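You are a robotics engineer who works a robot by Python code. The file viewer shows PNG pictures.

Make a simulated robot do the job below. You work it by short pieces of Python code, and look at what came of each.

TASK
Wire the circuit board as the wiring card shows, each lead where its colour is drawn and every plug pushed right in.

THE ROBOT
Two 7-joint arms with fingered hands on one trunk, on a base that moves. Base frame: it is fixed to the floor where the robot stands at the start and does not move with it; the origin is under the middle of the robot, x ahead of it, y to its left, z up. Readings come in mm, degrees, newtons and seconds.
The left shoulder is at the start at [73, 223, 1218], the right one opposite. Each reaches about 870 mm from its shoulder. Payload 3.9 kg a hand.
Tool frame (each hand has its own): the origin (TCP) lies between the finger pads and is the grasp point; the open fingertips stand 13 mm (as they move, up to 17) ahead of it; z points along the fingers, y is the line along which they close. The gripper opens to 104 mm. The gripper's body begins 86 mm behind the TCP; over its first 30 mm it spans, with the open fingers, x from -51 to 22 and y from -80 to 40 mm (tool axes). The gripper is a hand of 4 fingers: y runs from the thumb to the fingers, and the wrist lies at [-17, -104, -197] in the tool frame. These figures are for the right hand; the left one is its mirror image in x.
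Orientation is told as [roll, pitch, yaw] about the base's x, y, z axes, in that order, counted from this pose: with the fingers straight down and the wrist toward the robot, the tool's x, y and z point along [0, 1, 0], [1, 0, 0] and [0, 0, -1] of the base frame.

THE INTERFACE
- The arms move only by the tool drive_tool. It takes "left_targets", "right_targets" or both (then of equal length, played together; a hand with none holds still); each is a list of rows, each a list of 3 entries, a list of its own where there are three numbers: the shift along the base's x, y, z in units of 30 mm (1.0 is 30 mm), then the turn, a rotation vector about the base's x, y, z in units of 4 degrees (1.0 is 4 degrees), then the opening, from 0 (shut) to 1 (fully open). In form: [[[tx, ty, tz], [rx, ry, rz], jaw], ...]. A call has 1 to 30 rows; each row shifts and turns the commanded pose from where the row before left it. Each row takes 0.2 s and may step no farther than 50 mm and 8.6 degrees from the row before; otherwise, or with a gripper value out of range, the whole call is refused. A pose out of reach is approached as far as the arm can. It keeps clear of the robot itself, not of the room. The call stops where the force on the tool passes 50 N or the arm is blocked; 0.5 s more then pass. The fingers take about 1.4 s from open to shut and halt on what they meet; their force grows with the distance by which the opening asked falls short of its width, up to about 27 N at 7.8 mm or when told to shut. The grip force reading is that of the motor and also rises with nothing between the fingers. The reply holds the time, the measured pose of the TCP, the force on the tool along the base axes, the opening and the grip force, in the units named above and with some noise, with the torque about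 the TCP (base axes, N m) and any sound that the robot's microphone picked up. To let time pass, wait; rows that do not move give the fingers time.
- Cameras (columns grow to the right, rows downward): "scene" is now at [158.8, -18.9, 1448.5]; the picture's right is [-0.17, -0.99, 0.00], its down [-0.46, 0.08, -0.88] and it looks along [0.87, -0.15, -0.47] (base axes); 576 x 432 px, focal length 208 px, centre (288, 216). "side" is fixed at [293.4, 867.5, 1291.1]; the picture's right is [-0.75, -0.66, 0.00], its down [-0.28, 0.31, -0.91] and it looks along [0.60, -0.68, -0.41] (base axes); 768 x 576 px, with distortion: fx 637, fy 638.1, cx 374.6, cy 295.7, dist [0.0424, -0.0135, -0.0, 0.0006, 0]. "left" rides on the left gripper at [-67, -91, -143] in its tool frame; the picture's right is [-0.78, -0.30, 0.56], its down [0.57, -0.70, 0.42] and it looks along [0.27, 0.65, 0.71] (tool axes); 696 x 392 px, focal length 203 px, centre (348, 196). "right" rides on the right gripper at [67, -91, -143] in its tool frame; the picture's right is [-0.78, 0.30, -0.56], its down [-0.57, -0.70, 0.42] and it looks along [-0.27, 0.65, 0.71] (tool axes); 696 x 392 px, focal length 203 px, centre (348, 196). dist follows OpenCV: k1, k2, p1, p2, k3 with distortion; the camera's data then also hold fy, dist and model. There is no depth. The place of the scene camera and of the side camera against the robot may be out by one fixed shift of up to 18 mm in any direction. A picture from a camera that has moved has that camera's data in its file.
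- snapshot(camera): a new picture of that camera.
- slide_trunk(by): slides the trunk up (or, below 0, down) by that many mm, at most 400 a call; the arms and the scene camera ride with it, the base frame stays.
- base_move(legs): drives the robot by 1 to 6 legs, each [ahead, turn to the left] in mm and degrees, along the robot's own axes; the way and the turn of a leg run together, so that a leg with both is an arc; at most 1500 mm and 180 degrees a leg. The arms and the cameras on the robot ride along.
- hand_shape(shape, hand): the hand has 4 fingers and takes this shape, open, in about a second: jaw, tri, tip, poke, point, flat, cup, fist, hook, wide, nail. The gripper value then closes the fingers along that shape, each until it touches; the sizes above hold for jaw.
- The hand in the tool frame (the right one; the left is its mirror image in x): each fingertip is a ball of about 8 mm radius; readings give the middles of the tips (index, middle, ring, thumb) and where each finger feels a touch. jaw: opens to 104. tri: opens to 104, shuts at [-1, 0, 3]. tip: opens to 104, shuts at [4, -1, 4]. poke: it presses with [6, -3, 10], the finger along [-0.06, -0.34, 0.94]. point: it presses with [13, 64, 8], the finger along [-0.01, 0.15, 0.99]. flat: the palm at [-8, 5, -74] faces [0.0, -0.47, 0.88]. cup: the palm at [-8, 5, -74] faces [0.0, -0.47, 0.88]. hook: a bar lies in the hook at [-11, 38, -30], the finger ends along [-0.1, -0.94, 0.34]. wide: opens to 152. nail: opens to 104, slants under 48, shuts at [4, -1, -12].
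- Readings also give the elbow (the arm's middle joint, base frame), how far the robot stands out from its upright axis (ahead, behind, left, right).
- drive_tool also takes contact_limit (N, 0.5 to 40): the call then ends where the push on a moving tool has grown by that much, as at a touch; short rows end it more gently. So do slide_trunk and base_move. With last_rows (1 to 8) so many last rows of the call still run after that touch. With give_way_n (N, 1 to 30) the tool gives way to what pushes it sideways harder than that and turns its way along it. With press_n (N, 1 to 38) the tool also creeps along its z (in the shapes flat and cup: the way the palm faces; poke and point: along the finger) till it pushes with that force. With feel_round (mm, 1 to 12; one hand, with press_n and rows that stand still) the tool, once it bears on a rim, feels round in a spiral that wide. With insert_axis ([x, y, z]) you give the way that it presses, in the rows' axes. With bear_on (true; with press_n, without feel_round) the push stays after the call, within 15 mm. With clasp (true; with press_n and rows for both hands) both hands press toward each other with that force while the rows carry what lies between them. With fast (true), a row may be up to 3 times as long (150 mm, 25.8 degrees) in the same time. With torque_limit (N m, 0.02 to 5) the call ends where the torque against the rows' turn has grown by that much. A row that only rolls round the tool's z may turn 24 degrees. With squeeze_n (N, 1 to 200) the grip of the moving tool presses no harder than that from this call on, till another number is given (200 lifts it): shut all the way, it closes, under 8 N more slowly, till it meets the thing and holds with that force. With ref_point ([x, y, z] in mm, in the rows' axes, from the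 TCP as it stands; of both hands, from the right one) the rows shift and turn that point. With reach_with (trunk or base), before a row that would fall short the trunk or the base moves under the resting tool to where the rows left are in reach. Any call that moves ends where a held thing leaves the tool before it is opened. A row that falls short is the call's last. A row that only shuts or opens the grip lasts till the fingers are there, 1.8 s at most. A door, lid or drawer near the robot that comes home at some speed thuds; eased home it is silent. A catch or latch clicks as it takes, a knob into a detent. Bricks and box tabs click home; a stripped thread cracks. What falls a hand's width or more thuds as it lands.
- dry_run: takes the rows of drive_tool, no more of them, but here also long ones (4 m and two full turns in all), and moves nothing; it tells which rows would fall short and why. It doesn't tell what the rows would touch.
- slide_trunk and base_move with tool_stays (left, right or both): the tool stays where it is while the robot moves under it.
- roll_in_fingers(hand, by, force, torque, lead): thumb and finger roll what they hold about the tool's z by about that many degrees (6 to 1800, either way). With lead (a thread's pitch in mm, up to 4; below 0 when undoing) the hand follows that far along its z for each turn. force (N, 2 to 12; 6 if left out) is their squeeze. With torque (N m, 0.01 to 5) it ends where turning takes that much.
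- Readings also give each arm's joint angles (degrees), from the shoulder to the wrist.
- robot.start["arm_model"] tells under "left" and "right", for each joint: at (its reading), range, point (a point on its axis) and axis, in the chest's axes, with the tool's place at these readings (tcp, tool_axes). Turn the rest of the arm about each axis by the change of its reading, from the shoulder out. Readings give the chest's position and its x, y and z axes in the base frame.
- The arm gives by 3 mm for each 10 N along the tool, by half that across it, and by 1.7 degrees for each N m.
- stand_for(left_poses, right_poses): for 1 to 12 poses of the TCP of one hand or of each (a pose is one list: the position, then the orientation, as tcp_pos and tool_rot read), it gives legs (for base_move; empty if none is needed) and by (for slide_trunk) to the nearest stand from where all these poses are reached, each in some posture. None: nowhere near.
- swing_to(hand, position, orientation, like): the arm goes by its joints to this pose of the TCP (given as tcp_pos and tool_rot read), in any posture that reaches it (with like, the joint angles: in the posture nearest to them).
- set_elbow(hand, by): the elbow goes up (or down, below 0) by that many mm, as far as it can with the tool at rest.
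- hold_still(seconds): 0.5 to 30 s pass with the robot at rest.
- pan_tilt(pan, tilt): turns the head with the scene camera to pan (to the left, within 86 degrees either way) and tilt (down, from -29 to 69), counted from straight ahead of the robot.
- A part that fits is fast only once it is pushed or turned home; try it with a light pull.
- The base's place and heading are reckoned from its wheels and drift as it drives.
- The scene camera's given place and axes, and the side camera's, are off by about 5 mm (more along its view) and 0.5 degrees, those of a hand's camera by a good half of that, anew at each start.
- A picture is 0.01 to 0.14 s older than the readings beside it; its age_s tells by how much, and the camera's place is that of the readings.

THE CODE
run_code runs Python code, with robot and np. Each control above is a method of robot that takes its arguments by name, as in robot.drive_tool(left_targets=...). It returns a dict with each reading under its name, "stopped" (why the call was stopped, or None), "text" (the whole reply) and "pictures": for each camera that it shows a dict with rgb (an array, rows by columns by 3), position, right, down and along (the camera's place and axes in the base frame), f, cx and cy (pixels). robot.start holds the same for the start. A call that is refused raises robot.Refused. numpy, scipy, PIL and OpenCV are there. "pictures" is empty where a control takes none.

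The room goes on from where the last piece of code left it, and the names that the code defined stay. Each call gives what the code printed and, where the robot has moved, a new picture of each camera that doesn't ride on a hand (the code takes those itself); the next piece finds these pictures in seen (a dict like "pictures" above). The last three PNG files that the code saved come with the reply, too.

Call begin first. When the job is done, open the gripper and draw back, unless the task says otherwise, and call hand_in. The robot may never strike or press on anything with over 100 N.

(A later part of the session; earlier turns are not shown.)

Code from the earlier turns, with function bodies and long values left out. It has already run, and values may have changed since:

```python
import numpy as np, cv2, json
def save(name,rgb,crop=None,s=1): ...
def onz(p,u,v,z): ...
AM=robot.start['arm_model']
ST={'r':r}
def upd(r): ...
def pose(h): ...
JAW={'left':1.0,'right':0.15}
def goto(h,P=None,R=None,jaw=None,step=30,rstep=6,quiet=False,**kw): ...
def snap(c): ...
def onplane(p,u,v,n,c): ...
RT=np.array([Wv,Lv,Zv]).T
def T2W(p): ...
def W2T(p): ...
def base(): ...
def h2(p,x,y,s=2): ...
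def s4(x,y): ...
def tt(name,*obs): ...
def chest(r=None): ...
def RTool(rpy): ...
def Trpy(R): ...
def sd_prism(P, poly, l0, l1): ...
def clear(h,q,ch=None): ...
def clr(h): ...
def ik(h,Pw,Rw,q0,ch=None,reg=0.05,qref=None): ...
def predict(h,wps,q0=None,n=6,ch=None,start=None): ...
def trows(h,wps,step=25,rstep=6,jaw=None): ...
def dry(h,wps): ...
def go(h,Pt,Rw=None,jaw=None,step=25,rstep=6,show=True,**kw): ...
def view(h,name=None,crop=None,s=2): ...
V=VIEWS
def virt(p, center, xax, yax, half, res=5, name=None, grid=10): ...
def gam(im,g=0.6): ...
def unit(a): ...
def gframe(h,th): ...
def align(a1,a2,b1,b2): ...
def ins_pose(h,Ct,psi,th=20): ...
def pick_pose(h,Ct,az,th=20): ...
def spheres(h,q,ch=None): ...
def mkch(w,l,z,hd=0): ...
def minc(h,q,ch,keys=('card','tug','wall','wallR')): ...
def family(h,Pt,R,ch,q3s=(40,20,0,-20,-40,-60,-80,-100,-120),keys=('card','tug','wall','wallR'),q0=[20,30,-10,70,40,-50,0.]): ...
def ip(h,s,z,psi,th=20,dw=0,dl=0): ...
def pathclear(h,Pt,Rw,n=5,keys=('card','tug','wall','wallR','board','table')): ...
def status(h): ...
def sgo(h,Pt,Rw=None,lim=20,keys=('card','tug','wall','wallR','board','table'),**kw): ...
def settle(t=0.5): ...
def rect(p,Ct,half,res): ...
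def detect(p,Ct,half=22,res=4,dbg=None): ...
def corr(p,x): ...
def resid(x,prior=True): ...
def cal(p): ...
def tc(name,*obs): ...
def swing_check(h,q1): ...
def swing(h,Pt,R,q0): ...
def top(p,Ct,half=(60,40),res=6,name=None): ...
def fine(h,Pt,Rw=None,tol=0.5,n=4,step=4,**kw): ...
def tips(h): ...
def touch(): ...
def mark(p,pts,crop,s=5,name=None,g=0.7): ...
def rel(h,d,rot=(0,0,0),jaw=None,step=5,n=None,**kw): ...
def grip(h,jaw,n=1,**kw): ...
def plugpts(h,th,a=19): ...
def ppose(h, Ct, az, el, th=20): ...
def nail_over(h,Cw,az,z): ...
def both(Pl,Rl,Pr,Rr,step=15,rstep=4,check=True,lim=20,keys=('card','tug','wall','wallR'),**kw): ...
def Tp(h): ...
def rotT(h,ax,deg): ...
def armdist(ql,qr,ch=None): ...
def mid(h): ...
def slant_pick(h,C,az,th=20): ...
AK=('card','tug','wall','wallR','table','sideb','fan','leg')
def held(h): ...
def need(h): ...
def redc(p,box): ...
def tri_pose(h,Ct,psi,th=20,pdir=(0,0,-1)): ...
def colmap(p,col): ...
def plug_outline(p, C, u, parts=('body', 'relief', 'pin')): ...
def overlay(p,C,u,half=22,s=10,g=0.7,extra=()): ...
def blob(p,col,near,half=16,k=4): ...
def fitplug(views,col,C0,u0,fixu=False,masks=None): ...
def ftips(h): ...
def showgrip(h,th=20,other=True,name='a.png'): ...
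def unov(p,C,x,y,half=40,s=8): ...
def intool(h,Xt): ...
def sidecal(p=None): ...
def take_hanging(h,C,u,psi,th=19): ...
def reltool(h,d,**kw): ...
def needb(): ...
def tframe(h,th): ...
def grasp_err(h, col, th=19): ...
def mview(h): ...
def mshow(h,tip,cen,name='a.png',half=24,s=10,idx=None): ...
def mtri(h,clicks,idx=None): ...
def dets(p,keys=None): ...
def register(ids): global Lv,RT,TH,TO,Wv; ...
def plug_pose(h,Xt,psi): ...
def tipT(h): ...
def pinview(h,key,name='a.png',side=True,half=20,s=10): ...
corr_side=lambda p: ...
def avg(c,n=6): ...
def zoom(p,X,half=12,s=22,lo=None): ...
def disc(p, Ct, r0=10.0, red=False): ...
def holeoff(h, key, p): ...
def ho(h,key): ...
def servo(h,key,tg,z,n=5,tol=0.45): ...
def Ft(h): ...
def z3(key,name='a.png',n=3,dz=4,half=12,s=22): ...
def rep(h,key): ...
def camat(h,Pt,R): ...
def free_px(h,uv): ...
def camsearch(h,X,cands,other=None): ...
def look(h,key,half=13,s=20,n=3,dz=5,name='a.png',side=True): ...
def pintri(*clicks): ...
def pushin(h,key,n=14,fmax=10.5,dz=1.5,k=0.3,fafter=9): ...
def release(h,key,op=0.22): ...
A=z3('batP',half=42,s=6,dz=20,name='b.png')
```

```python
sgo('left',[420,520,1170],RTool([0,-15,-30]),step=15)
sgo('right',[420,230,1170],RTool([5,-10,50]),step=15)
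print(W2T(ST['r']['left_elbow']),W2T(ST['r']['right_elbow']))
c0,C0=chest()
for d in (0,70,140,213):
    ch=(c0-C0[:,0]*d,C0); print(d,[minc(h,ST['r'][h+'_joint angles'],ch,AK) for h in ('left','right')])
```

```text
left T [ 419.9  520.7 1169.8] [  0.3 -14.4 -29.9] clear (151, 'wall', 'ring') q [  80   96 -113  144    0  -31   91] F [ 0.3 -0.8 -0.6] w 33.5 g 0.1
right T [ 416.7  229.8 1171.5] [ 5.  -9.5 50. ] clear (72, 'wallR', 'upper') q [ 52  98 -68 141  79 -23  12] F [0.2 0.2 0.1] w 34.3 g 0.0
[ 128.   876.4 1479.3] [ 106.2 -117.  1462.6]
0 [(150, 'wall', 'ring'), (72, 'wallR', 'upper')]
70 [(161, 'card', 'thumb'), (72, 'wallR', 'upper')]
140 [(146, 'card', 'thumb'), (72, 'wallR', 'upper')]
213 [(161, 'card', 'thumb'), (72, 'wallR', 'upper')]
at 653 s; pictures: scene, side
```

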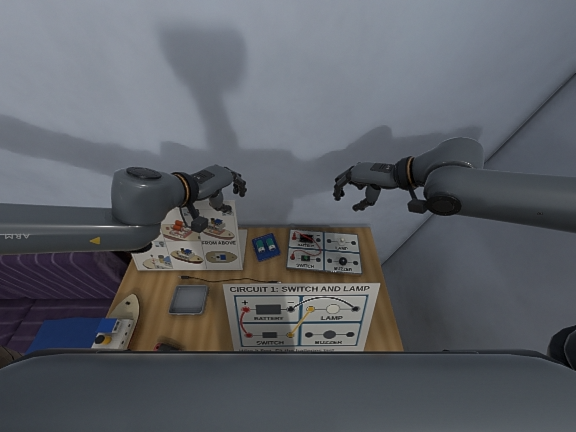

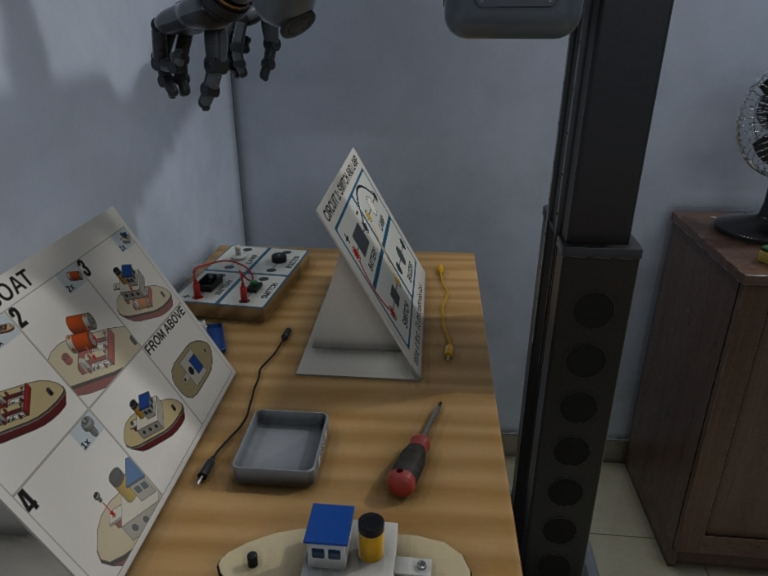

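```python
r=upd(robot.base_move(legs=[[-213,0]])); print(r['stopped']); base(); status('left'); status('right')
pl=view('left');pr=view('right')
save('a.png',np.vstack([gam(pl['rgb'],0.75),gam(pr['rgb'],0.75)]),s=1.5)
```

```text
None
base w,l,head [-255.5  381.2] 0.2 out [515.0, 240.0, 569.0, 575.0] chest [589.4, -148.9, 1407.1]
left T [ 204.  520. 1171.] [  0.4 -14.5 -30. ] clear (166, 'card', 'thumb') q [  80   96 -113  144    0  -31   90] F [-0.8  0.3 -0.8] w 33.5 g 0.1
right T [ 199.8  230.3 1171.7] [ 4.9 -9.6 50. ] clear (72, 'wallR', 'upper') q [ 52  98 -68 141  80 -23  12] F [-0.6  0.9  0.5] w 34.3 g 0.0
view 149 left [  62.1  524.2 1286. ]
view 150 right [  85.   176.3 1301.5]
at 655 s; pictures: scene, side, a.png
```

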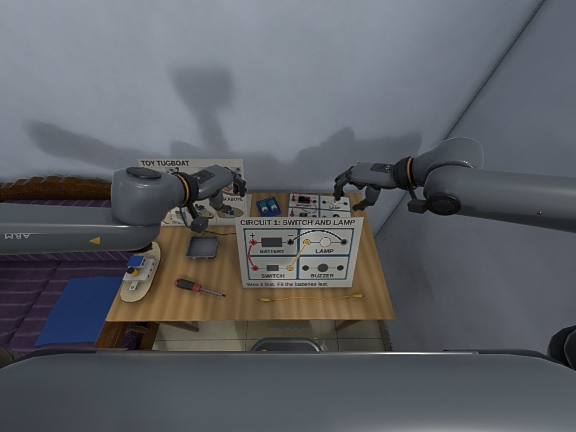

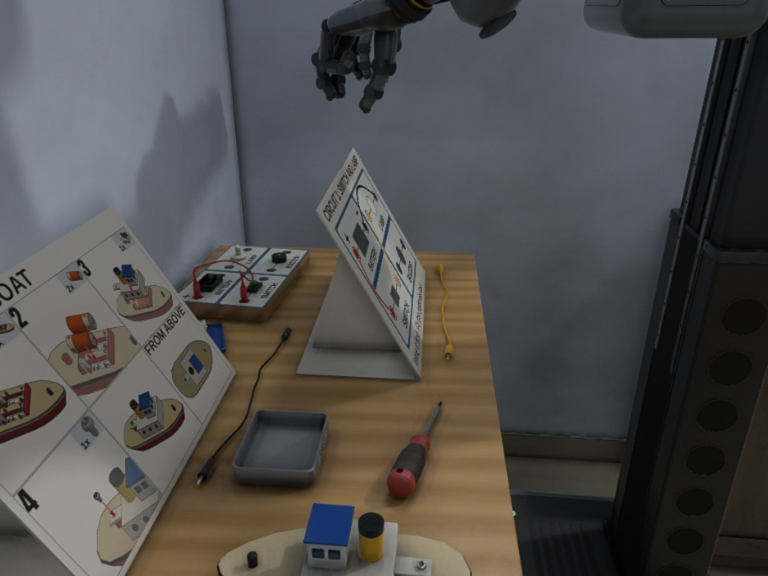

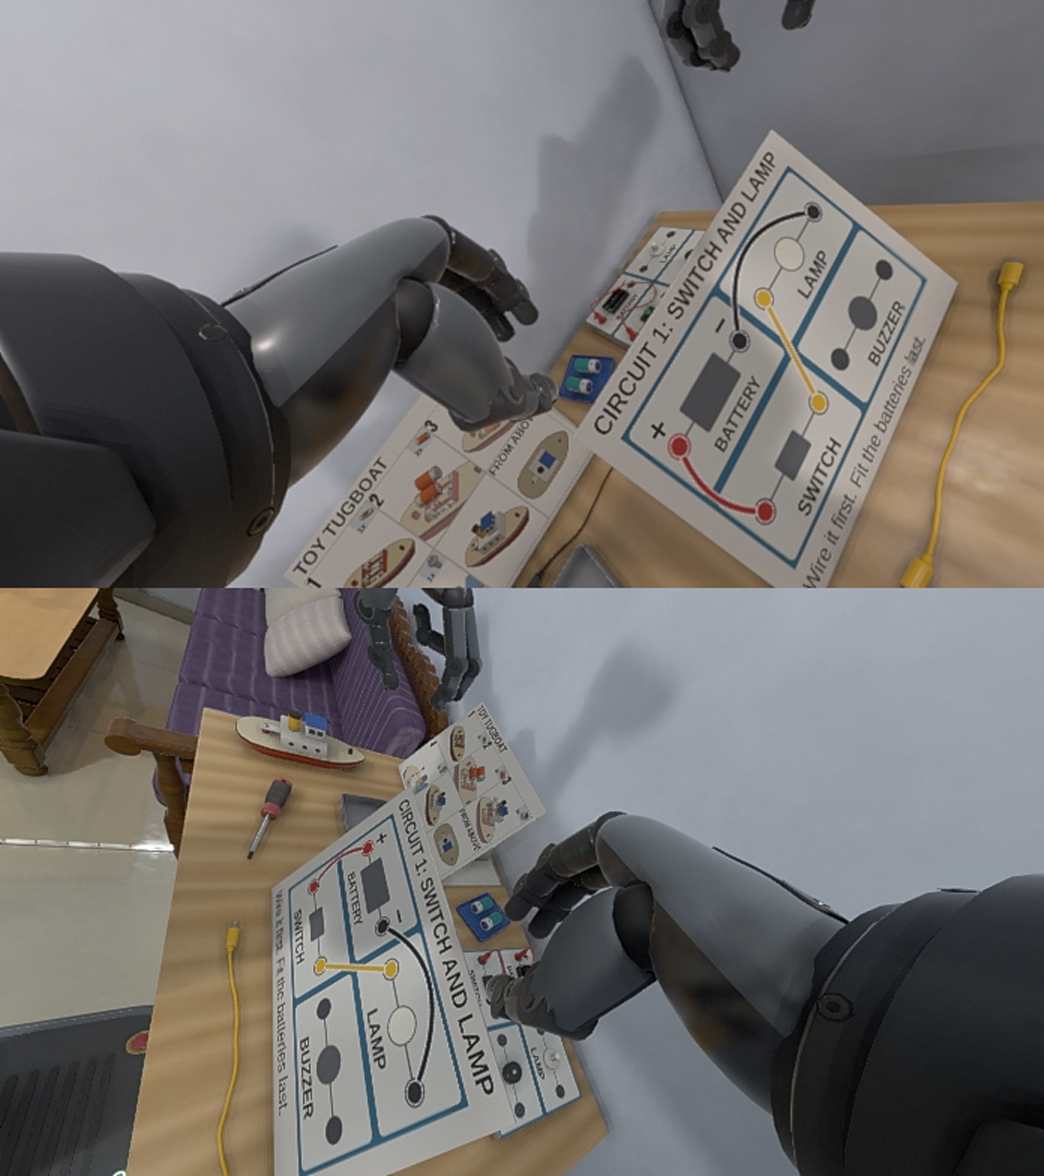

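```python
cl,cr=cal(V[149]),cal(V[150])
print('card bottom right',W2T(onz(*h2(cl,957,285,1.5),761)),'bottom left',W2T(onz(*h2(cr,272,300,1.5),761)))
tt('top left',h2(cl,578,437,1.5),h2(cr,407,199,1.5))
print('yellow left body',W2T(onz(*h2(cr,233,350,1.5),766)),W2T(onz(*h2(cl,917,573,1.5),766)),' right body',W2T(onz(*h2(cl,1010,275,1.5),766)))
R0_=RTool([0,0,12])
predict('left',[([120,520,1100],RTool([0,-5,-10])),([50,490,980],R0_),([50,470,860],R0_),([56,466,776],R0_)])
dry('left',[([120,520,1100],RTool([0,-5,-10])),([50,490,980],R0_),([50,470,860],R0_),([56,466,776],R0_)])
print(robot.start['left_joint angles'])
```

```text
card bottom right [ 99.3 134.8 761. ] bottom left [ 97.9 556.8 761. ]
top left [ 243.7  551.1 1023.5] [0.3, 0.3]
yellow left body [ 54.3 466.  766. ] [ 54.6 465.  766. ]  right body [ 67.6 116.7 766. ]
-> [120, 520, 1100] err 27.9 q [  98.   74. -147.  144.  -11.  -55.  128.] {}
-> [50, 490, 980] err 23.4 q [  79.   41. -140.  139.    8.  -87.  156.] {}
-> [50, 470, 860] err 0.0 q [  65.   28. -140.  114.    6.  -81.  159.] {'card': (67, 'index')}
-> [56, 466, 776] err 0.0 q [  56.   20. -141.   94.    6.  -73.  161.] {'card': (20, 'index'), 'cardbase': (39, 'index'), 'table': (27, 'thumb')}
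left hand would fall short: row 1, 2, 3, 4, 5 (row 1: joint 3, 4 at its end (1 is at the shoulder); short by 28.0 mm and 6.0 degrees; another posture of the arm reaches the last pose; with reach_with the robot looks for a place from which the rows are in reach)
[8.6, 13.3, -6.2, 143.7, 7.8, -113.5, 17.1]
at 655 s; pictures: scene, side
```

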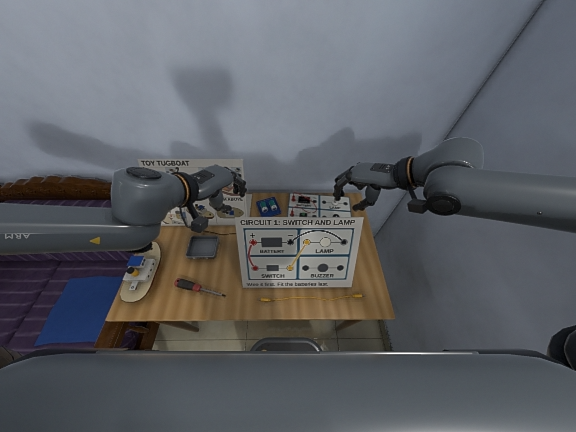

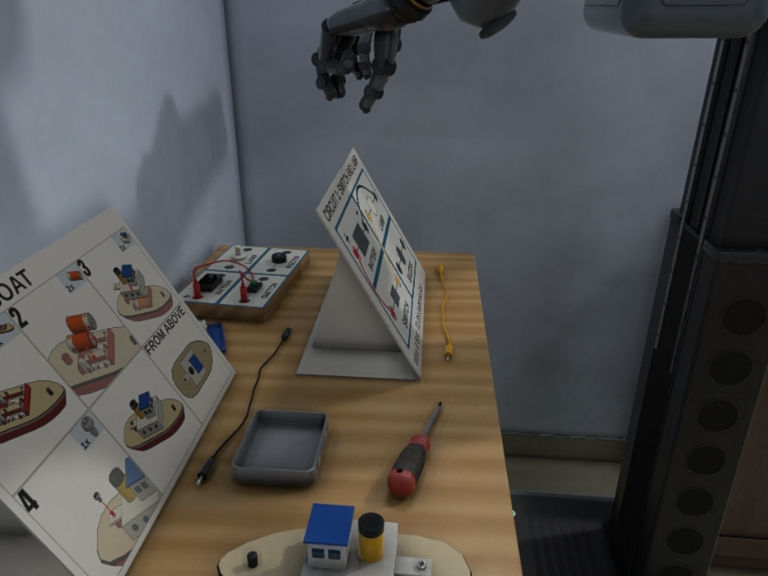

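```python
r=upd(robot.set_elbow(hand='left',by=-220)); status('left'); print(W2T(r['left_elbow']))
wp=[([170,530,1060],RTool([0,-10,-15])),([90,500,950],RTool([0,-5,0])),([50,470,860],R0_),([54,466,776],R0_)]
predict('left',wp); dry('left',wp)
```

```text
left T [ 204.4  521.2 1170.4] [  0.3 -14.4 -29.9] clear (163, 'card', 'thumb') q [  80   96 -113  144    0  -31   90] F [ 0.2 -0.1  0. ] w 33.5 g 0.1
[ -84.9  877.1 1480.1]
-> [170, 530, 1060] err 0.0 q [  64.   82. -115.  138.  -15.  -51.  109.] {}
-> [90, 500, 950] err 0.0 q [  48.   59. -117.  128.  -17.  -77.  123.] {'card': (75, 'index')}
-> [50, 470, 860] err 0.0 q [  37.   42. -114.  112.  -11.  -82.  132.] {'card': (67, 'index')}
-> [54, 466, 776] err 0.0 q [  33.   33. -115.   92.  -13.  -73.  137.] {'card': (22, 'index'), 'cardbase': (40, 'index'), 'table': (27, 'thumb')}
every row is in reach
at 656 s; pictures: scene, side
```

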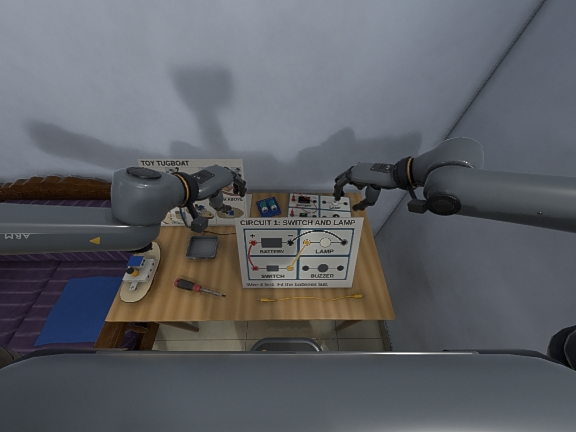

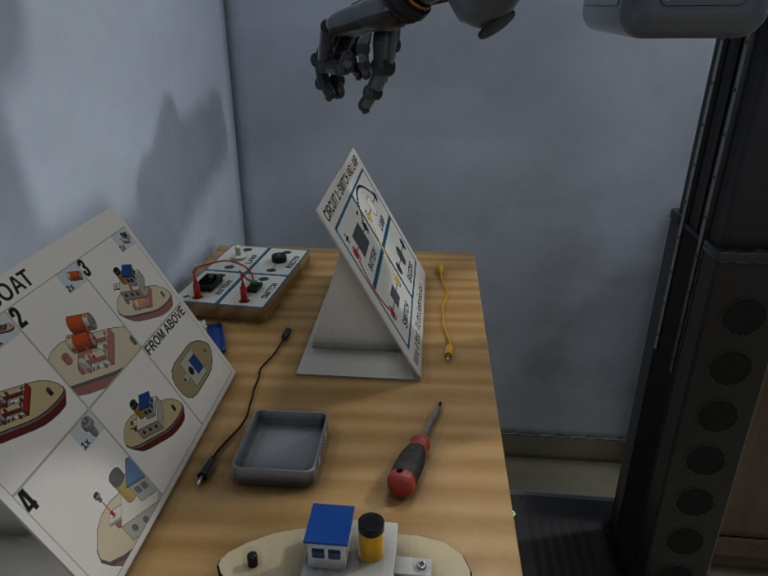

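```python
sgo('left',*wp[0],step=15); sgo('left',*wp[1],step=15)
r=upd(robot.set_elbow(hand='left',by=-120)); status('left'); print(W2T(r['left_elbow']))
sgo('left',[30,480,920],R0_,step=12)
r=upd(robot.hand_shape(shape='nail',hand='left')); JAW['left']=1.0; grip('left',0.2); print(ftips('left'),ST['r']['left_width'])
sgo('left',[45,490,830],R0_,step=12); settle()
p=view('left'); top(p,[54,466,766],half=(50,40),res=8,name='b.png'); save('a.png',gam(p['rgb'],0.75),s=1.5)
```

```text
left T [ 171.6  528.4 1059.3] [ -0.1 -10.2 -15.4] clear (79, 'card', 'index') q [  63   82 -114  138  -15  -51  109] F [ 0.3  0.1 -0.3] w 33.5 g 0.1
left T [ 89.9 500.4 952.4] [ 0.3 -4.8  0.2] clear (81, 'card', 'index') q [  47   59 -116  128  -17  -77  122] F [ 0.4 -0.6 -1. ] w 33.5 g 0.0
left T [ 87.9 501.  952.9] [ 0.3 -4.6  0. ] clear (83, 'card', 'index') q [-11  46 -60 126 -30 -65  77] F [ 0.1 -0.5 -0.3] w 33.5 g 0.0
[-222.3  797.4 1191.2]
left T [ 31.7 478.4 919.1] [-0.2 -0.3 12.1] clear (112, 'card', 'index') q [-18  37 -64 120 -38 -74  86] F [-1.1 -0.5 -0.5] w 33.5 g 0.1
[[-8.9, 15.4, -11.7], [11.0, -2.9, -46.4], [30.5, -6.9, -54.2], [-0.6, -19.8, -13.4]] 21.6
left T [ 44.2 490.6 827.1] [ 0.   0.2 12.1] clear (56, 'card', 'index') q [-13  34 -64 102 -38 -62  95] F [ 0.3  0.5 -0.5] w 21.8 g 0.1
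view 151 left [-29.4 405.6 970.4]
at 670 s; pictures: scene, side, b.png, a.png
```

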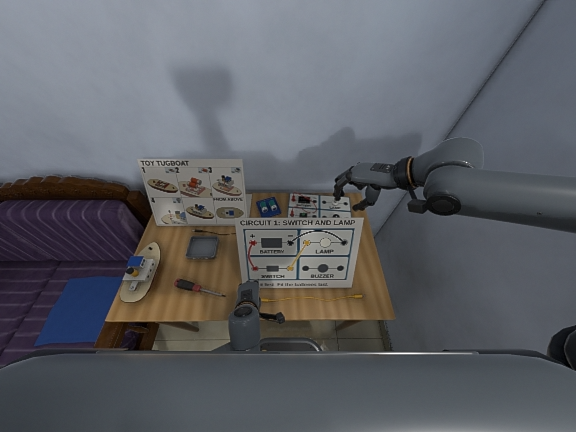

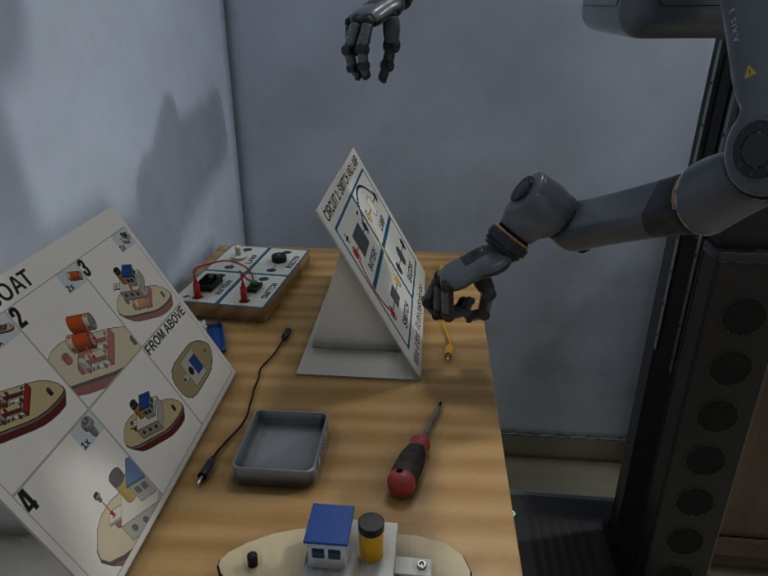

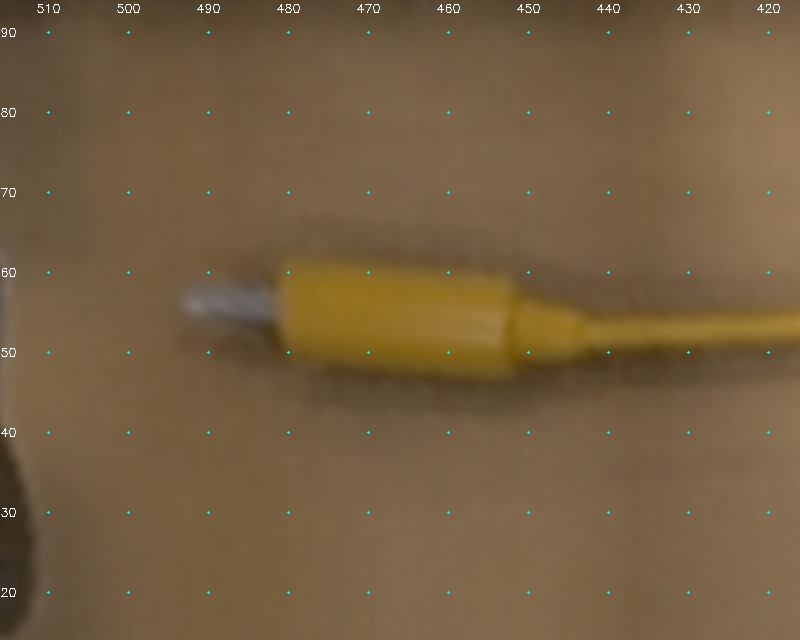

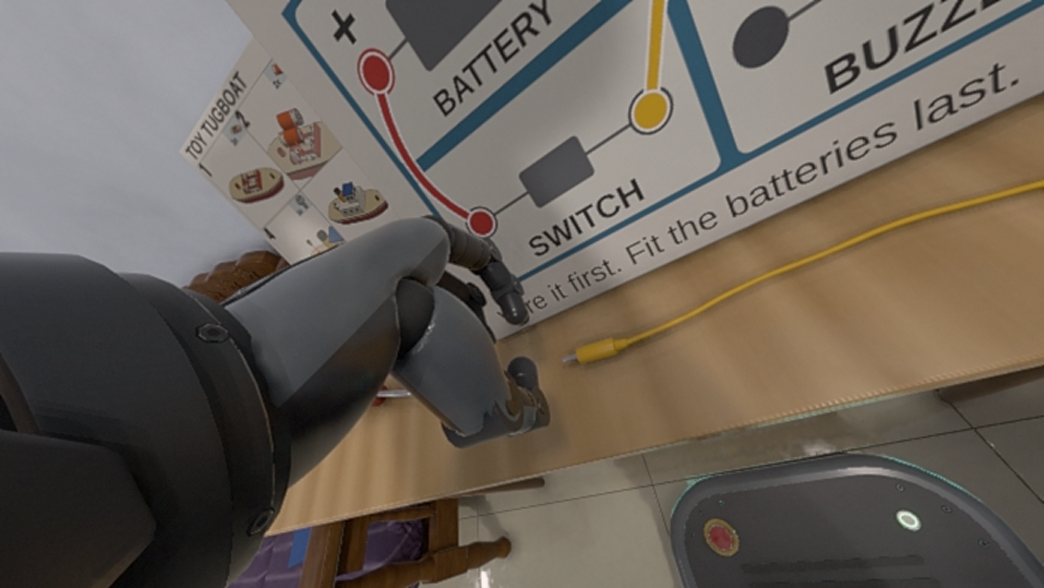

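```python
Pt,R=nail_over('left',[54.3,466.3],85.7,795); print(Pt,Trpy(R)); go('left',Pt,R,step=6,show=False)
Pt,R=nail_over('left',[54.3,466.3],85.7,777); go('left',Pt,R,step=3,show=False,contact_limit=2); fine('left',Pt,R,tol=0.7,n=2,contact_limit=2); settle(); status('left'); print(mid('left'))
p=view('left'); top(p,[54,466,766],half=(40,30),res=8,name='b.png'); save('a.png',snap('side')['rgb'],(380,270,540,390),5)
```

```text
[ 53.5764746  471.65130928 782.75      ] [0.  0.  7.7]
left T [ 53.2 471.9 763.8] [0.3 0.2 7.1] clear (18, 'card', 'index') q [ -9  28 -66  85 -42 -53  99] F [-0.2  0.3  0.5] w 21.8 g 0.1
[ 53.95 466.5  776.05]
view 152 left [-27.6 393.4 905.4]
at 675 s; pictures: scene, side, b.png, a.png
```

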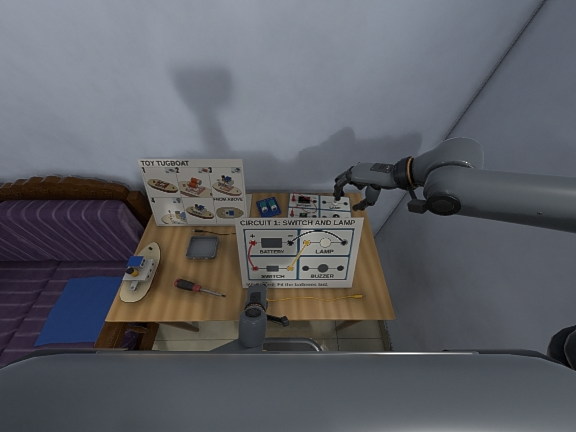

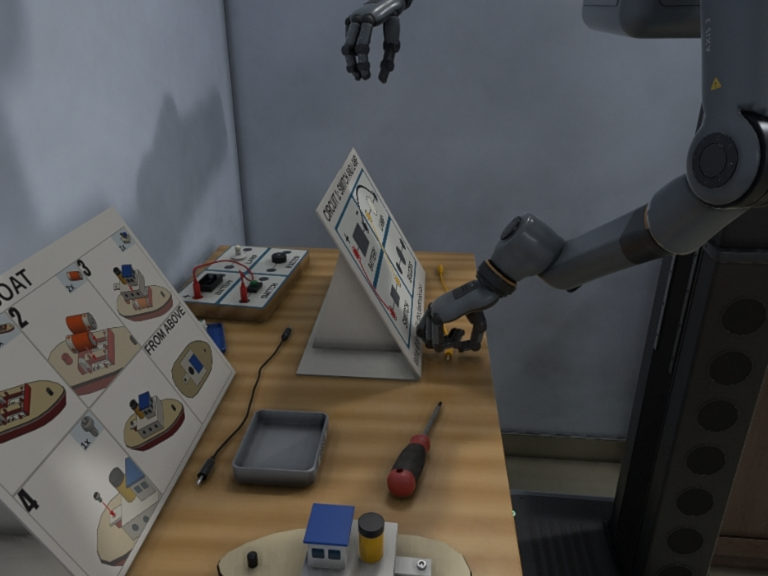

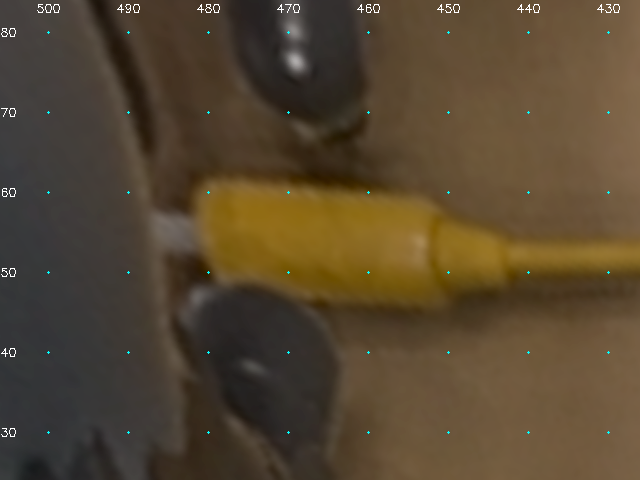

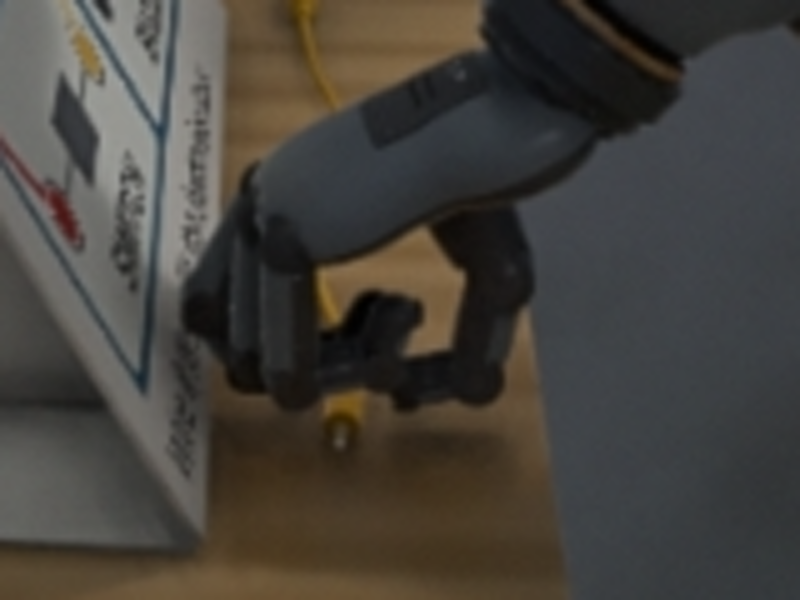

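```python
rel('left',[0,0,-12],step=1,contact_limit=2); status('left'); print(mid('left'))
r=grip('left',0,n=8,squeeze_n=5,press_n=3); status('left'); print(touch(),ftips('left'))
rel('left',[0,0,24],step=6); settle(); status('left'); print(touch())
p=view('left'); save('b.png',gam(p['rgb'],0.75),(290,170,450,290),5); save('a.png',snap('side')['rgb'],(380,270,540,390),5)
```

```text
stop: stopped in row 12 (left hand): the force on the tool changed by as much as was asked; the commanded pose now l
left T [ 54.  473.2 755.6] [ 0.2 -0.2  7.2] clear (13, 'card', 'index') q [ -8  27 -67  82 -43 -52 101] F [1.1 0.3 1. ] w 21.0 g 0.1
[ 54.35 467.6  768.15]
left T [ 53.3 472.6 755.1] [ 0.2 -0.2  7.2] clear (13, 'card', 'index') q [ -8  27 -67  82 -43 -52 101] F [-0.4  0.4  2.8] w 7.5 g 5.2
['left_touch: [[-6.6, 4.4, -10.4], -, -, [-2.9, -8.6, -11.1]]'] [[-8.8, 8.4, -12.7], [10.9, -3.0, -55.0], [29.7, -5.6, -62.5], [-1.1, -13.5, -14.0]]
left T [ 55.7 471.  779.6] [ 0.2 -0.2  7.2] clear (25, 'card', 'index') q [ -9  29 -66  88 -41 -55  97] F [0.2 0.1 0.2] w 6.8 g 4.8
['left_touch: [[-6.0, 2.7, -10.5], -, -, [-2.0, -8.2, -11.4]]']
view 153 left [-27.8 392.2 921.5]
at 683 s; pictures: scene, side, b.png, a.png
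```

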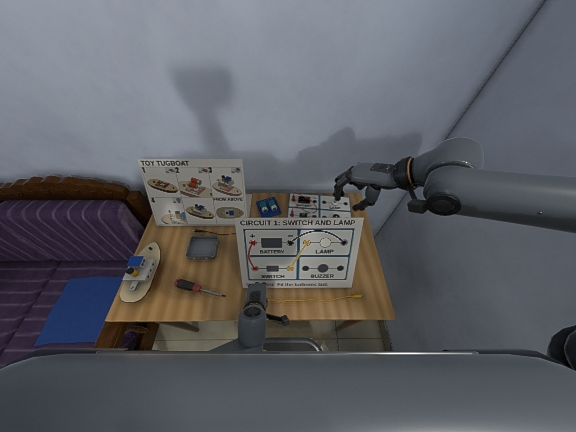

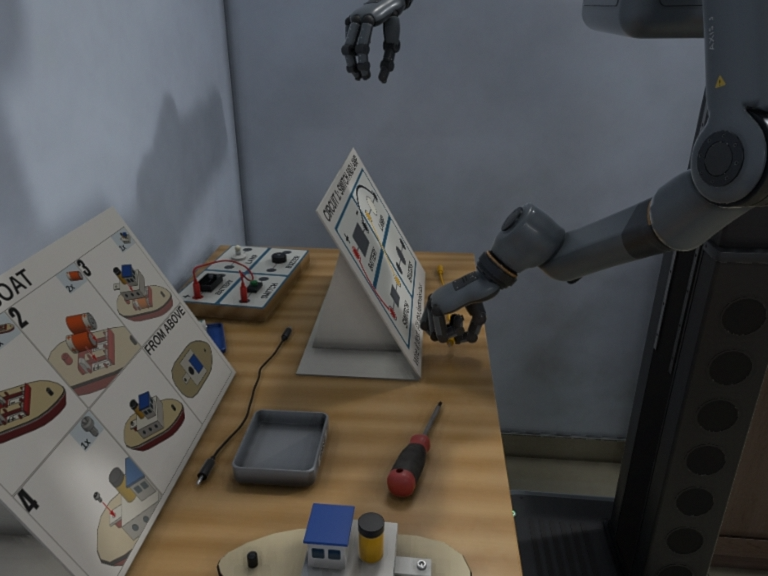

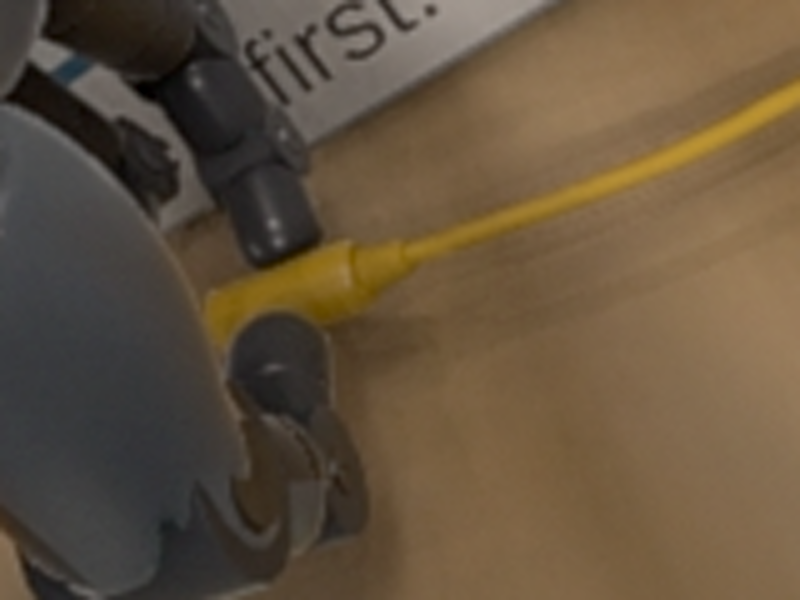

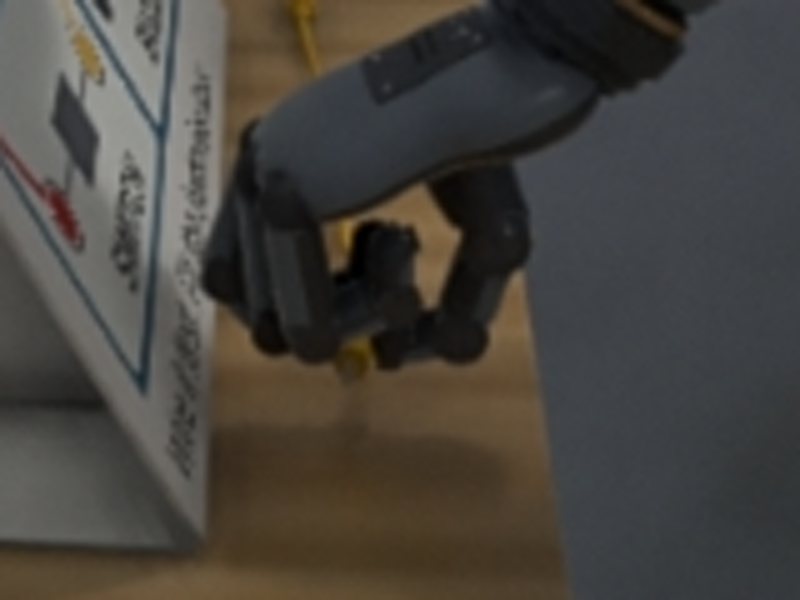

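```python
sgo('left',[65,450,860],step=8); print(touch())
for ya in (7,25):
    print('yaw',ya)
    predict('left',[([75,400,1000],RTool([0,0,ya])),([75,370,1130],RTool([0,0,ya])),([145,380,1260],RTool([0,-10,ya])),([225,400,1410],RTool([0,-25,0])),([300,450,1420],RTool([0,-30,-25]))])
```

```text
left T [ 62.  450.4 858.6] [ 0.2 -0.2  7.2] clear (56, 'card', 'index') q [-11  30 -65 105 -36 -66  86] F [-1.2  0.  -0.2] w 6.8 g 5.0
['left_touch: [[-6.4, 3.0, -11.1], -, -, [-1.8, -8.1, -11.5]]']
yaw 7
-> [75, 400, 1000] err 0.0 q [ -7.  22. -66. 123. -33. -89.  71.] {'card': (66, 'index')}
-> [75, 370, 1130] err 0.0 q [   2.    7.  -68.  132.  -34. -112.   58.] {}
-> [145, 380, 1260] err 0.0 q [  12.  -14.  -54.  129.  -46. -115.   34.] {}
-> [225, 400, 1410] err 0.0 q [  39.  -20.  -31.  125.  -39. -112.   17.] {}
-> [300, 450, 1420] err 0.0 q [  43.  -17.   -3.  128.   -3. -102.   -7.] {}
yaw 25
-> [75, 400, 1000] err 0.0 q [-10.  12. -65. 117. -41. -97.  81.] {'card': (65, 'index')}
-> [75, 370, 1130] err 0.0 q [  -5.   -4.  -66.  123.  -49. -115.   64.] {}
-> [145, 380, 1260] err 1.2 q [   8.  -23.  -54.  119.  -63. -115.   42.] {}
-> [225, 400, 1410] err 0.0 q [  38.  -23.  -30.  125.  -41. -110.   15.] {}
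-> [300, 450, 1420] err 0.0 q [  43.  -20.   -2.  128.   -5. -102.   -9.] {}
at 685 s; pictures: scene, side
```

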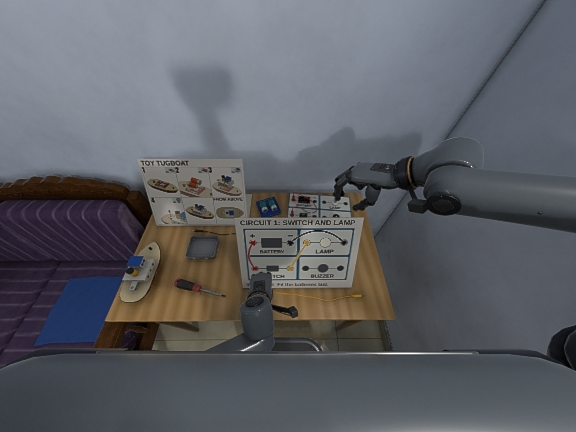

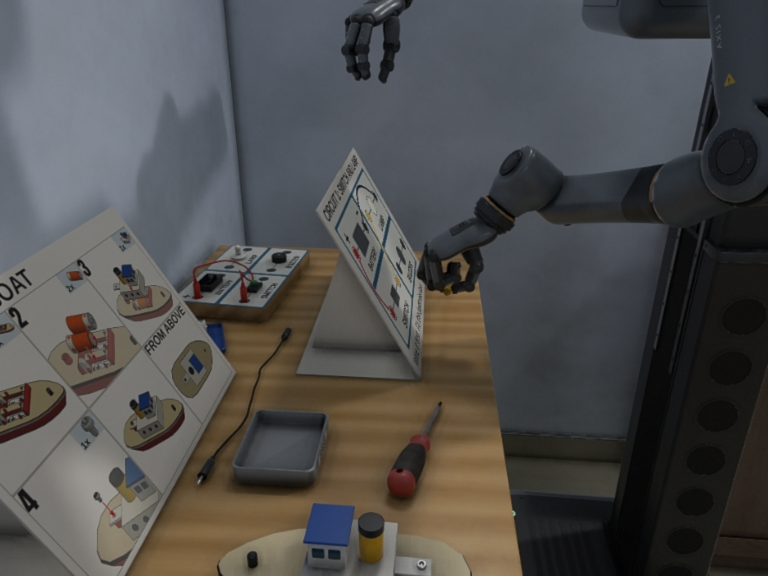

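```python
c0,C0=chest()
for dz in (-130,-230):
    ch=(c0+[0,0,dz],C0); print('dz',dz)
    q,e=ik('left',*pose('left'),ST['r']['left_joint angles'],ch); print(q.round(0),e,minc('left',q,ch,AK))
    qr,e=ik('right',*pose('right'),ST['r']['right_joint angles'],ch); print('right',qr.round(0),e,minc('right',qr,ch,AK))
    predict('left',[([75,450,1000],RTool([0,-5,0])),([75,450,1130],RTool([0,-15,-15])),([110,520,1230],RTool([0,-25,-25])),([150,640,1280],RTool([0,-30,-30])),([300,640,1320],RTool([0,-30,-30])),([330,500,1330],RTool([0,-30,-35]))],q0=q,ch=ch)
```

```text
dz -130
[-12.  32. -64. 129. -32. -83.  73.] 0.02943613960140663 (56, 'card', 'index')
right [ 66. 107. -55. 142. 112. -37.   2.] 0.07828887694570201 (78, 'wallR', 'upper')
-> [75, 450, 1000] err 0.3 q [-27.   6. -58. 144. -45. -86.  31.] {'card': (66, 'index')}
-> [75, 450, 1130] err 43.8 q [-24. -23. -69. 144. -59. -94.  -2.] {}
-> [110, 520, 1230] err 94.5 q [  24.  -23.  -27.  144.  -32. -115.  -12.] {}
-> [150, 640, 1280] err 106.5 q [  48.  -23.   28.  144.   -1. -115.  -36.] {}
-> [300, 640, 1320] err 27.0 q [  41.   23.   22.  127.   50. -104.   -1.] {}
-> [330, 500, 1330] err 0.0 q [ 48.  17.   3. 123.  40. -97.   7.] {}
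dz -230
[  -8.   27.  -64.  142.  -31. -100.   63.] 0.051998022821102614 (56, 'card', 'index')
right [ 75. 106. -46. 134. 126. -51.   2.] 0.0723157512618528 (82, 'wallR', 'upper')
-> [75, 450, 1000] err 6.9 q [-29. -23. -67. 144. -62. -96.   6.] {'card': (66, 'index')}
-> [75, 450, 1130] err 55.8 q [   9.  -23.  -60.  144.  -56. -115.    3.] {}
-> [110, 520, 1230] err 105.8 q [  40.  -23.  -21.  144.  -32. -115.  -11.] {}
-> [150, 640, 1280] err 120.2 q [  65.  -23.   26.  144.  -14. -115.  -34.] {}
-> [300, 640, 1320] err 106.6 q [ 134.  -11.   99.  101.  -53. -107.  -74.] {}
-> [330, 500, 1330] err 0.0 q [148. -23. 116.  98. -56. -93. -66.] {}
at 685 s; pictures: none, as the robot has not moved
```

```python
rg=np.array(AM['left']['range'])
def margin(h,q): r_=np.array(AM[h]['range']); return np.minimum(q-r_[:,0],r_[:,1]-q).min()
q0=np.array(ST['r']['left_joint angles'])
for dz in (0,75):
  ch=(c0+[0,0,dz],C0); print('dz',dz)
  for Pt in ([80,450,1130],[80,400,1130],[140,430,1250],[200,430,1360],[235,430,1420],[120,560,1180],[190,620,1200],[220,620,1250]):
    best=[]
    for pi in (10,0,-15,-30):
        for ya in (-30,-10,10,30):
            q,e=ik('left',T2W(Pt),RTool([0,pi,ya]),q0,ch)
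            if e<0.5: best.append((round(margin('left',q)),pi,ya,q.round(0).astype(int).tolist()))
    best.sort(reverse=True); print(Pt,best[:2])
```

```text
dz 0
[80, 450, 1130] [(14, -30, 30, [-12, 15, -70, 125, -75, -101, 77]), (8, -15, 30, [-11, 10, -67, 131, -61, -107, 69])]
[80, 400, 1130] [(16, -30, 10, [-10, 21, -75, 128, -70, -89, 72]), (11, -15, 10, [-6, 15, -72, 133, -53, -99, 63])]
[140, 430, 1250] [(6, -30, 30, [6, -4, -62, 125, -72, -109, 53]), (4, -30, 10, [7, 12, -64, 140, -55, -102, 50])]
[200, 430, 1360] [(0, 10, -30, [59, 38, -26, 130, 69, -115, 50]), (0, 0, -30, [51, 32, -22, 137, 54, -115, 45])]
[235, 430, 1420] [(5, -15, -30, [51, 27, -17, 136, 44, -110, 36]), (3, -30, -10, [47, 24, -31, 141, 7, -110, 46])]
[120, 560, 1180] [(1, -30, 30, [-13, 29, -55, 143, -61, -97, 69]), (0, 10, 30, [-5, -20, -26, 139, -46, -115, 21])]
[190, 620, 1200] [(8, -30, -30, [-48, 84, 13, 136, -19, -4, 87]), (5, 10, -30, [9, 43, -2, 139, 54, -103, 13])]
[220, 620, 1250] [(9, -30, -30, [-54, 93, 28, 135, -8, -4, 88]), (8, -15, -30, [18, 126, -41, 136, -9, 2, 112])]
dz 75
[80, 450, 1130] [(19, -30, 10, [-14, 35, -70, 125, -69, -80, 88]), (18, -30, 30, [-13, 19, -70, 115, -72, -97, 90])]
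[80, 400, 1130] [(26, -30, 10, [-10, 25, -74, 118, -70, -84, 86]), (19, -15, 10, [-10, 21, -71, 125, -53, -89, 74])]
[140, 430, 1250] [(11, -30, 30, [-1, 5, -64, 121, -69, -104, 67]), (10, -30, 10, [-2, 21, -65, 134, -57, -91, 63])]
[200, 430, 1360] [(8, -30, 10, [22, 12, -53, 135, -40, -107, 50]), (3, 0, -30, [36, 25, -27, 139, 36, -112, 35])]
[235, 430, 1420] [(4, -15, -30, [39, 32, -23, 140, 37, -99, 36]), (2, -30, 10, [36, 11, -45, 132, -28, -113, 48])]
[120, 560, 1180] [(10, -30, 30, [-17, 35, -55, 134, -61, -90, 84]), (8, -30, -30, [-7, 101, -49, 136, -75, -30, 141])]
[190, 620, 1200] [(15, -30, -30, [-34, 73, -9, 129, -29, -2, 83]), (13, -15, -30, [-10, 106, -30, 131, -26, -9, 107])]
[220, 620, 1250] [(14, -30, -30, [-30, 84, -4, 130, -22, -4, 88]), (11, 10, -30, [11, 47, -7, 133, 53, -95, 12])]
at 685 s; pictures: none, as the robot has not moved
```

```python
r=upd(robot.slide_trunk(by=70)); print(r['stopped'],r['trunk travel left (down, up)'],touch()); status('left'); status('right')
sgo('right',[290,170,1190],RTool([10,-10,45]),step=15)
wp=[([75,420,1020],RTool([0,-10,8])),([80,390,1135],RTool([0,-20,10])),([145,385,1260],RTool([0,-27,10])),([205,385,1375],RTool([0,-30,10])),([240,395,1425],RTool([0,-33,0])),([340,440,1425],RTool([0,-33,-25]))]
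q=predict('left',wp); dry('left',wp)
q=np.array(ST['r']['left_joint angles'])
for Pt,R in wp:
    q,e=ik('left',T2W(Pt),R,q); print(armdist(q,ST['r']['right_joint angles']))
```

```text
None [-930.0, 10.0] ['left_touch: [[-5.8, 2.9, -10.3], -, -, [-2.0, -7.4, -11.3]]']
left T [ 62.5 450.4 927.4] [ 0.2 -0.2  7.2] clear (89, 'card', 'index') q [-10  30 -66 105 -36 -66  87] F [-0.4 -0.3 -0.1] w 6.8 g 4.9
right T [ 202.4  229.6 1238.3] [ 5.  -9.5 49.9] clear (73, 'wallR', 'upper') q [ 52  98 -69 141  80 -23  11] F [-0.8  1.   0.1] w 34.3 g 0.2
right T [ 289.4  170.1 1191.4] [ 10.2 -10.1  45.2] clear (81, 'wallR', 'upper') q [ 50  87 -66 115 110 -27 -19] F [ 0.4 -0.3 -0.7] w 34.3 g 0.0
-> [75, 420, 1020] err 0.0 q [-11.  28. -69. 115. -47. -76.  84.] {}
-> [80, 390, 1135] err 0.0 q [ -8.  20. -74. 123. -58. -89.  76.] {}
-> [145, 385, 1260] err 0.0 q [  3.   8. -67. 128. -56. -97.  58.] {}
-> [205, 385, 1375] err 0.0 q [  20.   -6.  -53.  126.  -50. -103.   41.] {}
-> [240, 395, 1425] err 0.0 q [ 26.  -6. -42. 130. -38. -98.  30.] {}
-> [340, 440, 1425] err 0.0 q [ 30.   0. -13. 126.   7. -83.   5.] {}
every row is in reach
(290, 'housing', 'upper')
(202, 'housing', 'upper')
(162, 'wrist', 'upper')
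(170, 'wrist', 'upper')
(223, 'wrist', 'upper')
(291, 'thumb', 'index')
at 689 s; pictures: scene, side
```

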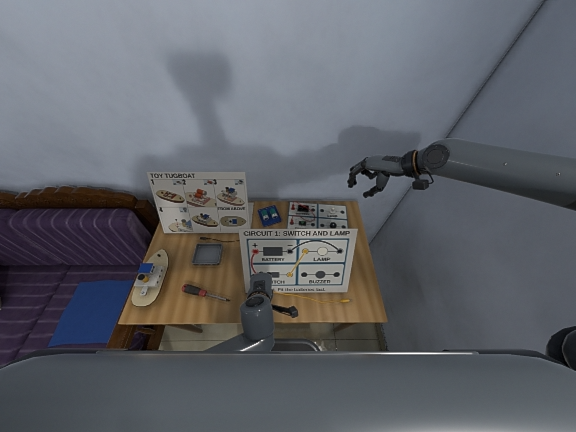

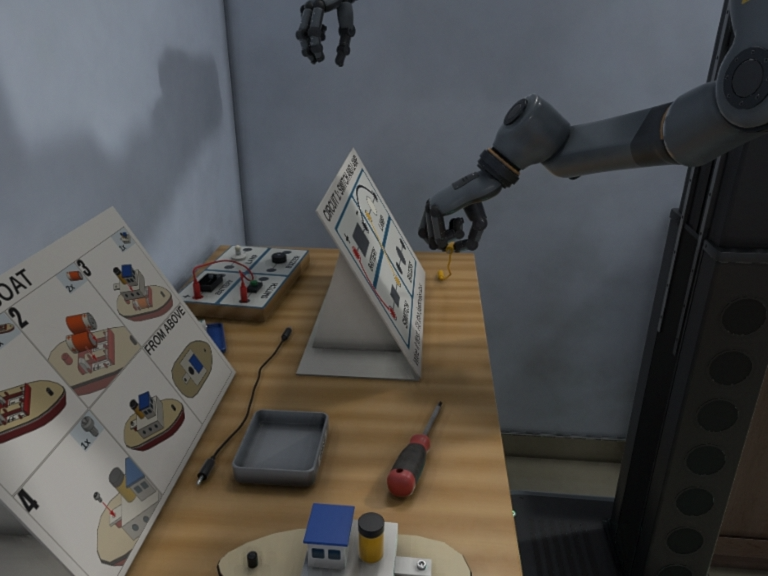

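```python
def ntouch(h):
    t=ST['r'].get(h+'_touch'); return 0 if not t else sum(x is not None for x in t)
sgo('left',*wp[0],step=10,rstep=2); print(touch()); assert ntouch('left')>=2
sgo('left',*wp[1],step=8,rstep=2); print(touch()); assert ntouch('left')>=2
settle(1.0)
p=view('left'); save('a.png',gam(p['rgb'],0.75),s=1.5)
```

```text
left T [  75.6  419.4 1020.3] [-0.1 -9.7  8.3] clear (131, 'card', 'index') q [-11  28 -68 115 -46 -76  84] F [ 0.6 -0.3 -0.8] w 6.7 g 4.5
['left_touch: [[-5.9, 2.7, -10.8], -, -, [-1.7, -7.8, -10.3]]']
left T [  78.6  390.5 1134.2] [  0.1 -20.1   9.7] clear (202, 'card', 'index') q [ -8  21 -74 123 -58 -89  76] F [ 0.6  0.2 -0.1] w 6.0 g 5.2
['left_touch: [[-5.0, 3.0, -8.9], -, -, [-3.0, -7.0, -8.4]]']
view 154 left [ -42.7  301.2 1236.5]
at 696 s; pictures: scene, side, a.png
```

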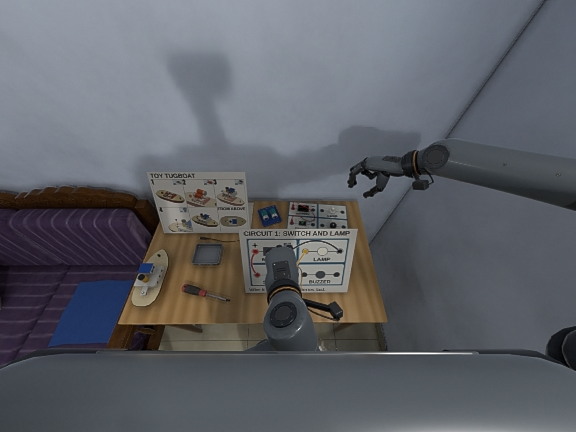

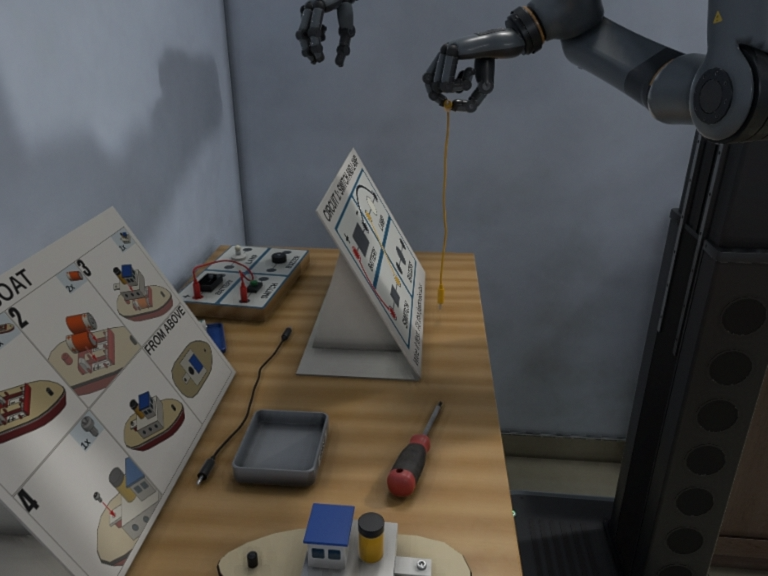

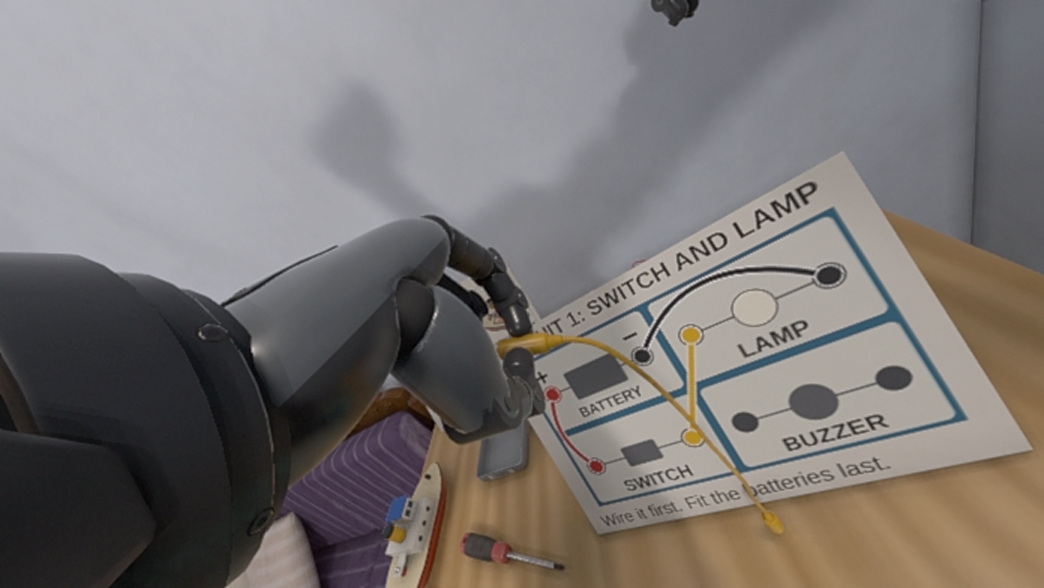

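```python
def tmean(h,n=4,t=0.5):
    a=[]
    for i in range(n):
        settle(t); tt_=ST['r'].get(h+'_touch')
        if not tt_: return None
        a.append([x for x in tt_ if x is not None])
    try: return np.mean(a,axis=0).round(1).tolist(),ST['r'][h+'_width']
    except: return a
print(tmean('left')); print(tmean('left'))
p=view('left'); save('a.png',gam(p['rgb'],0.75),(290,170,450,290),5)
```

```text
([[-5.2, 2.7, -9.8], [-3.2, -7.0, -9.3]], 5.9)
([[-4.9, 3.4, -10.2], [-3.0, -7.0, -9.1]], 5.9)
view 155 left [ -42.8  301.1 1236.5]
at 700 s; pictures: scene, side, a.png
```

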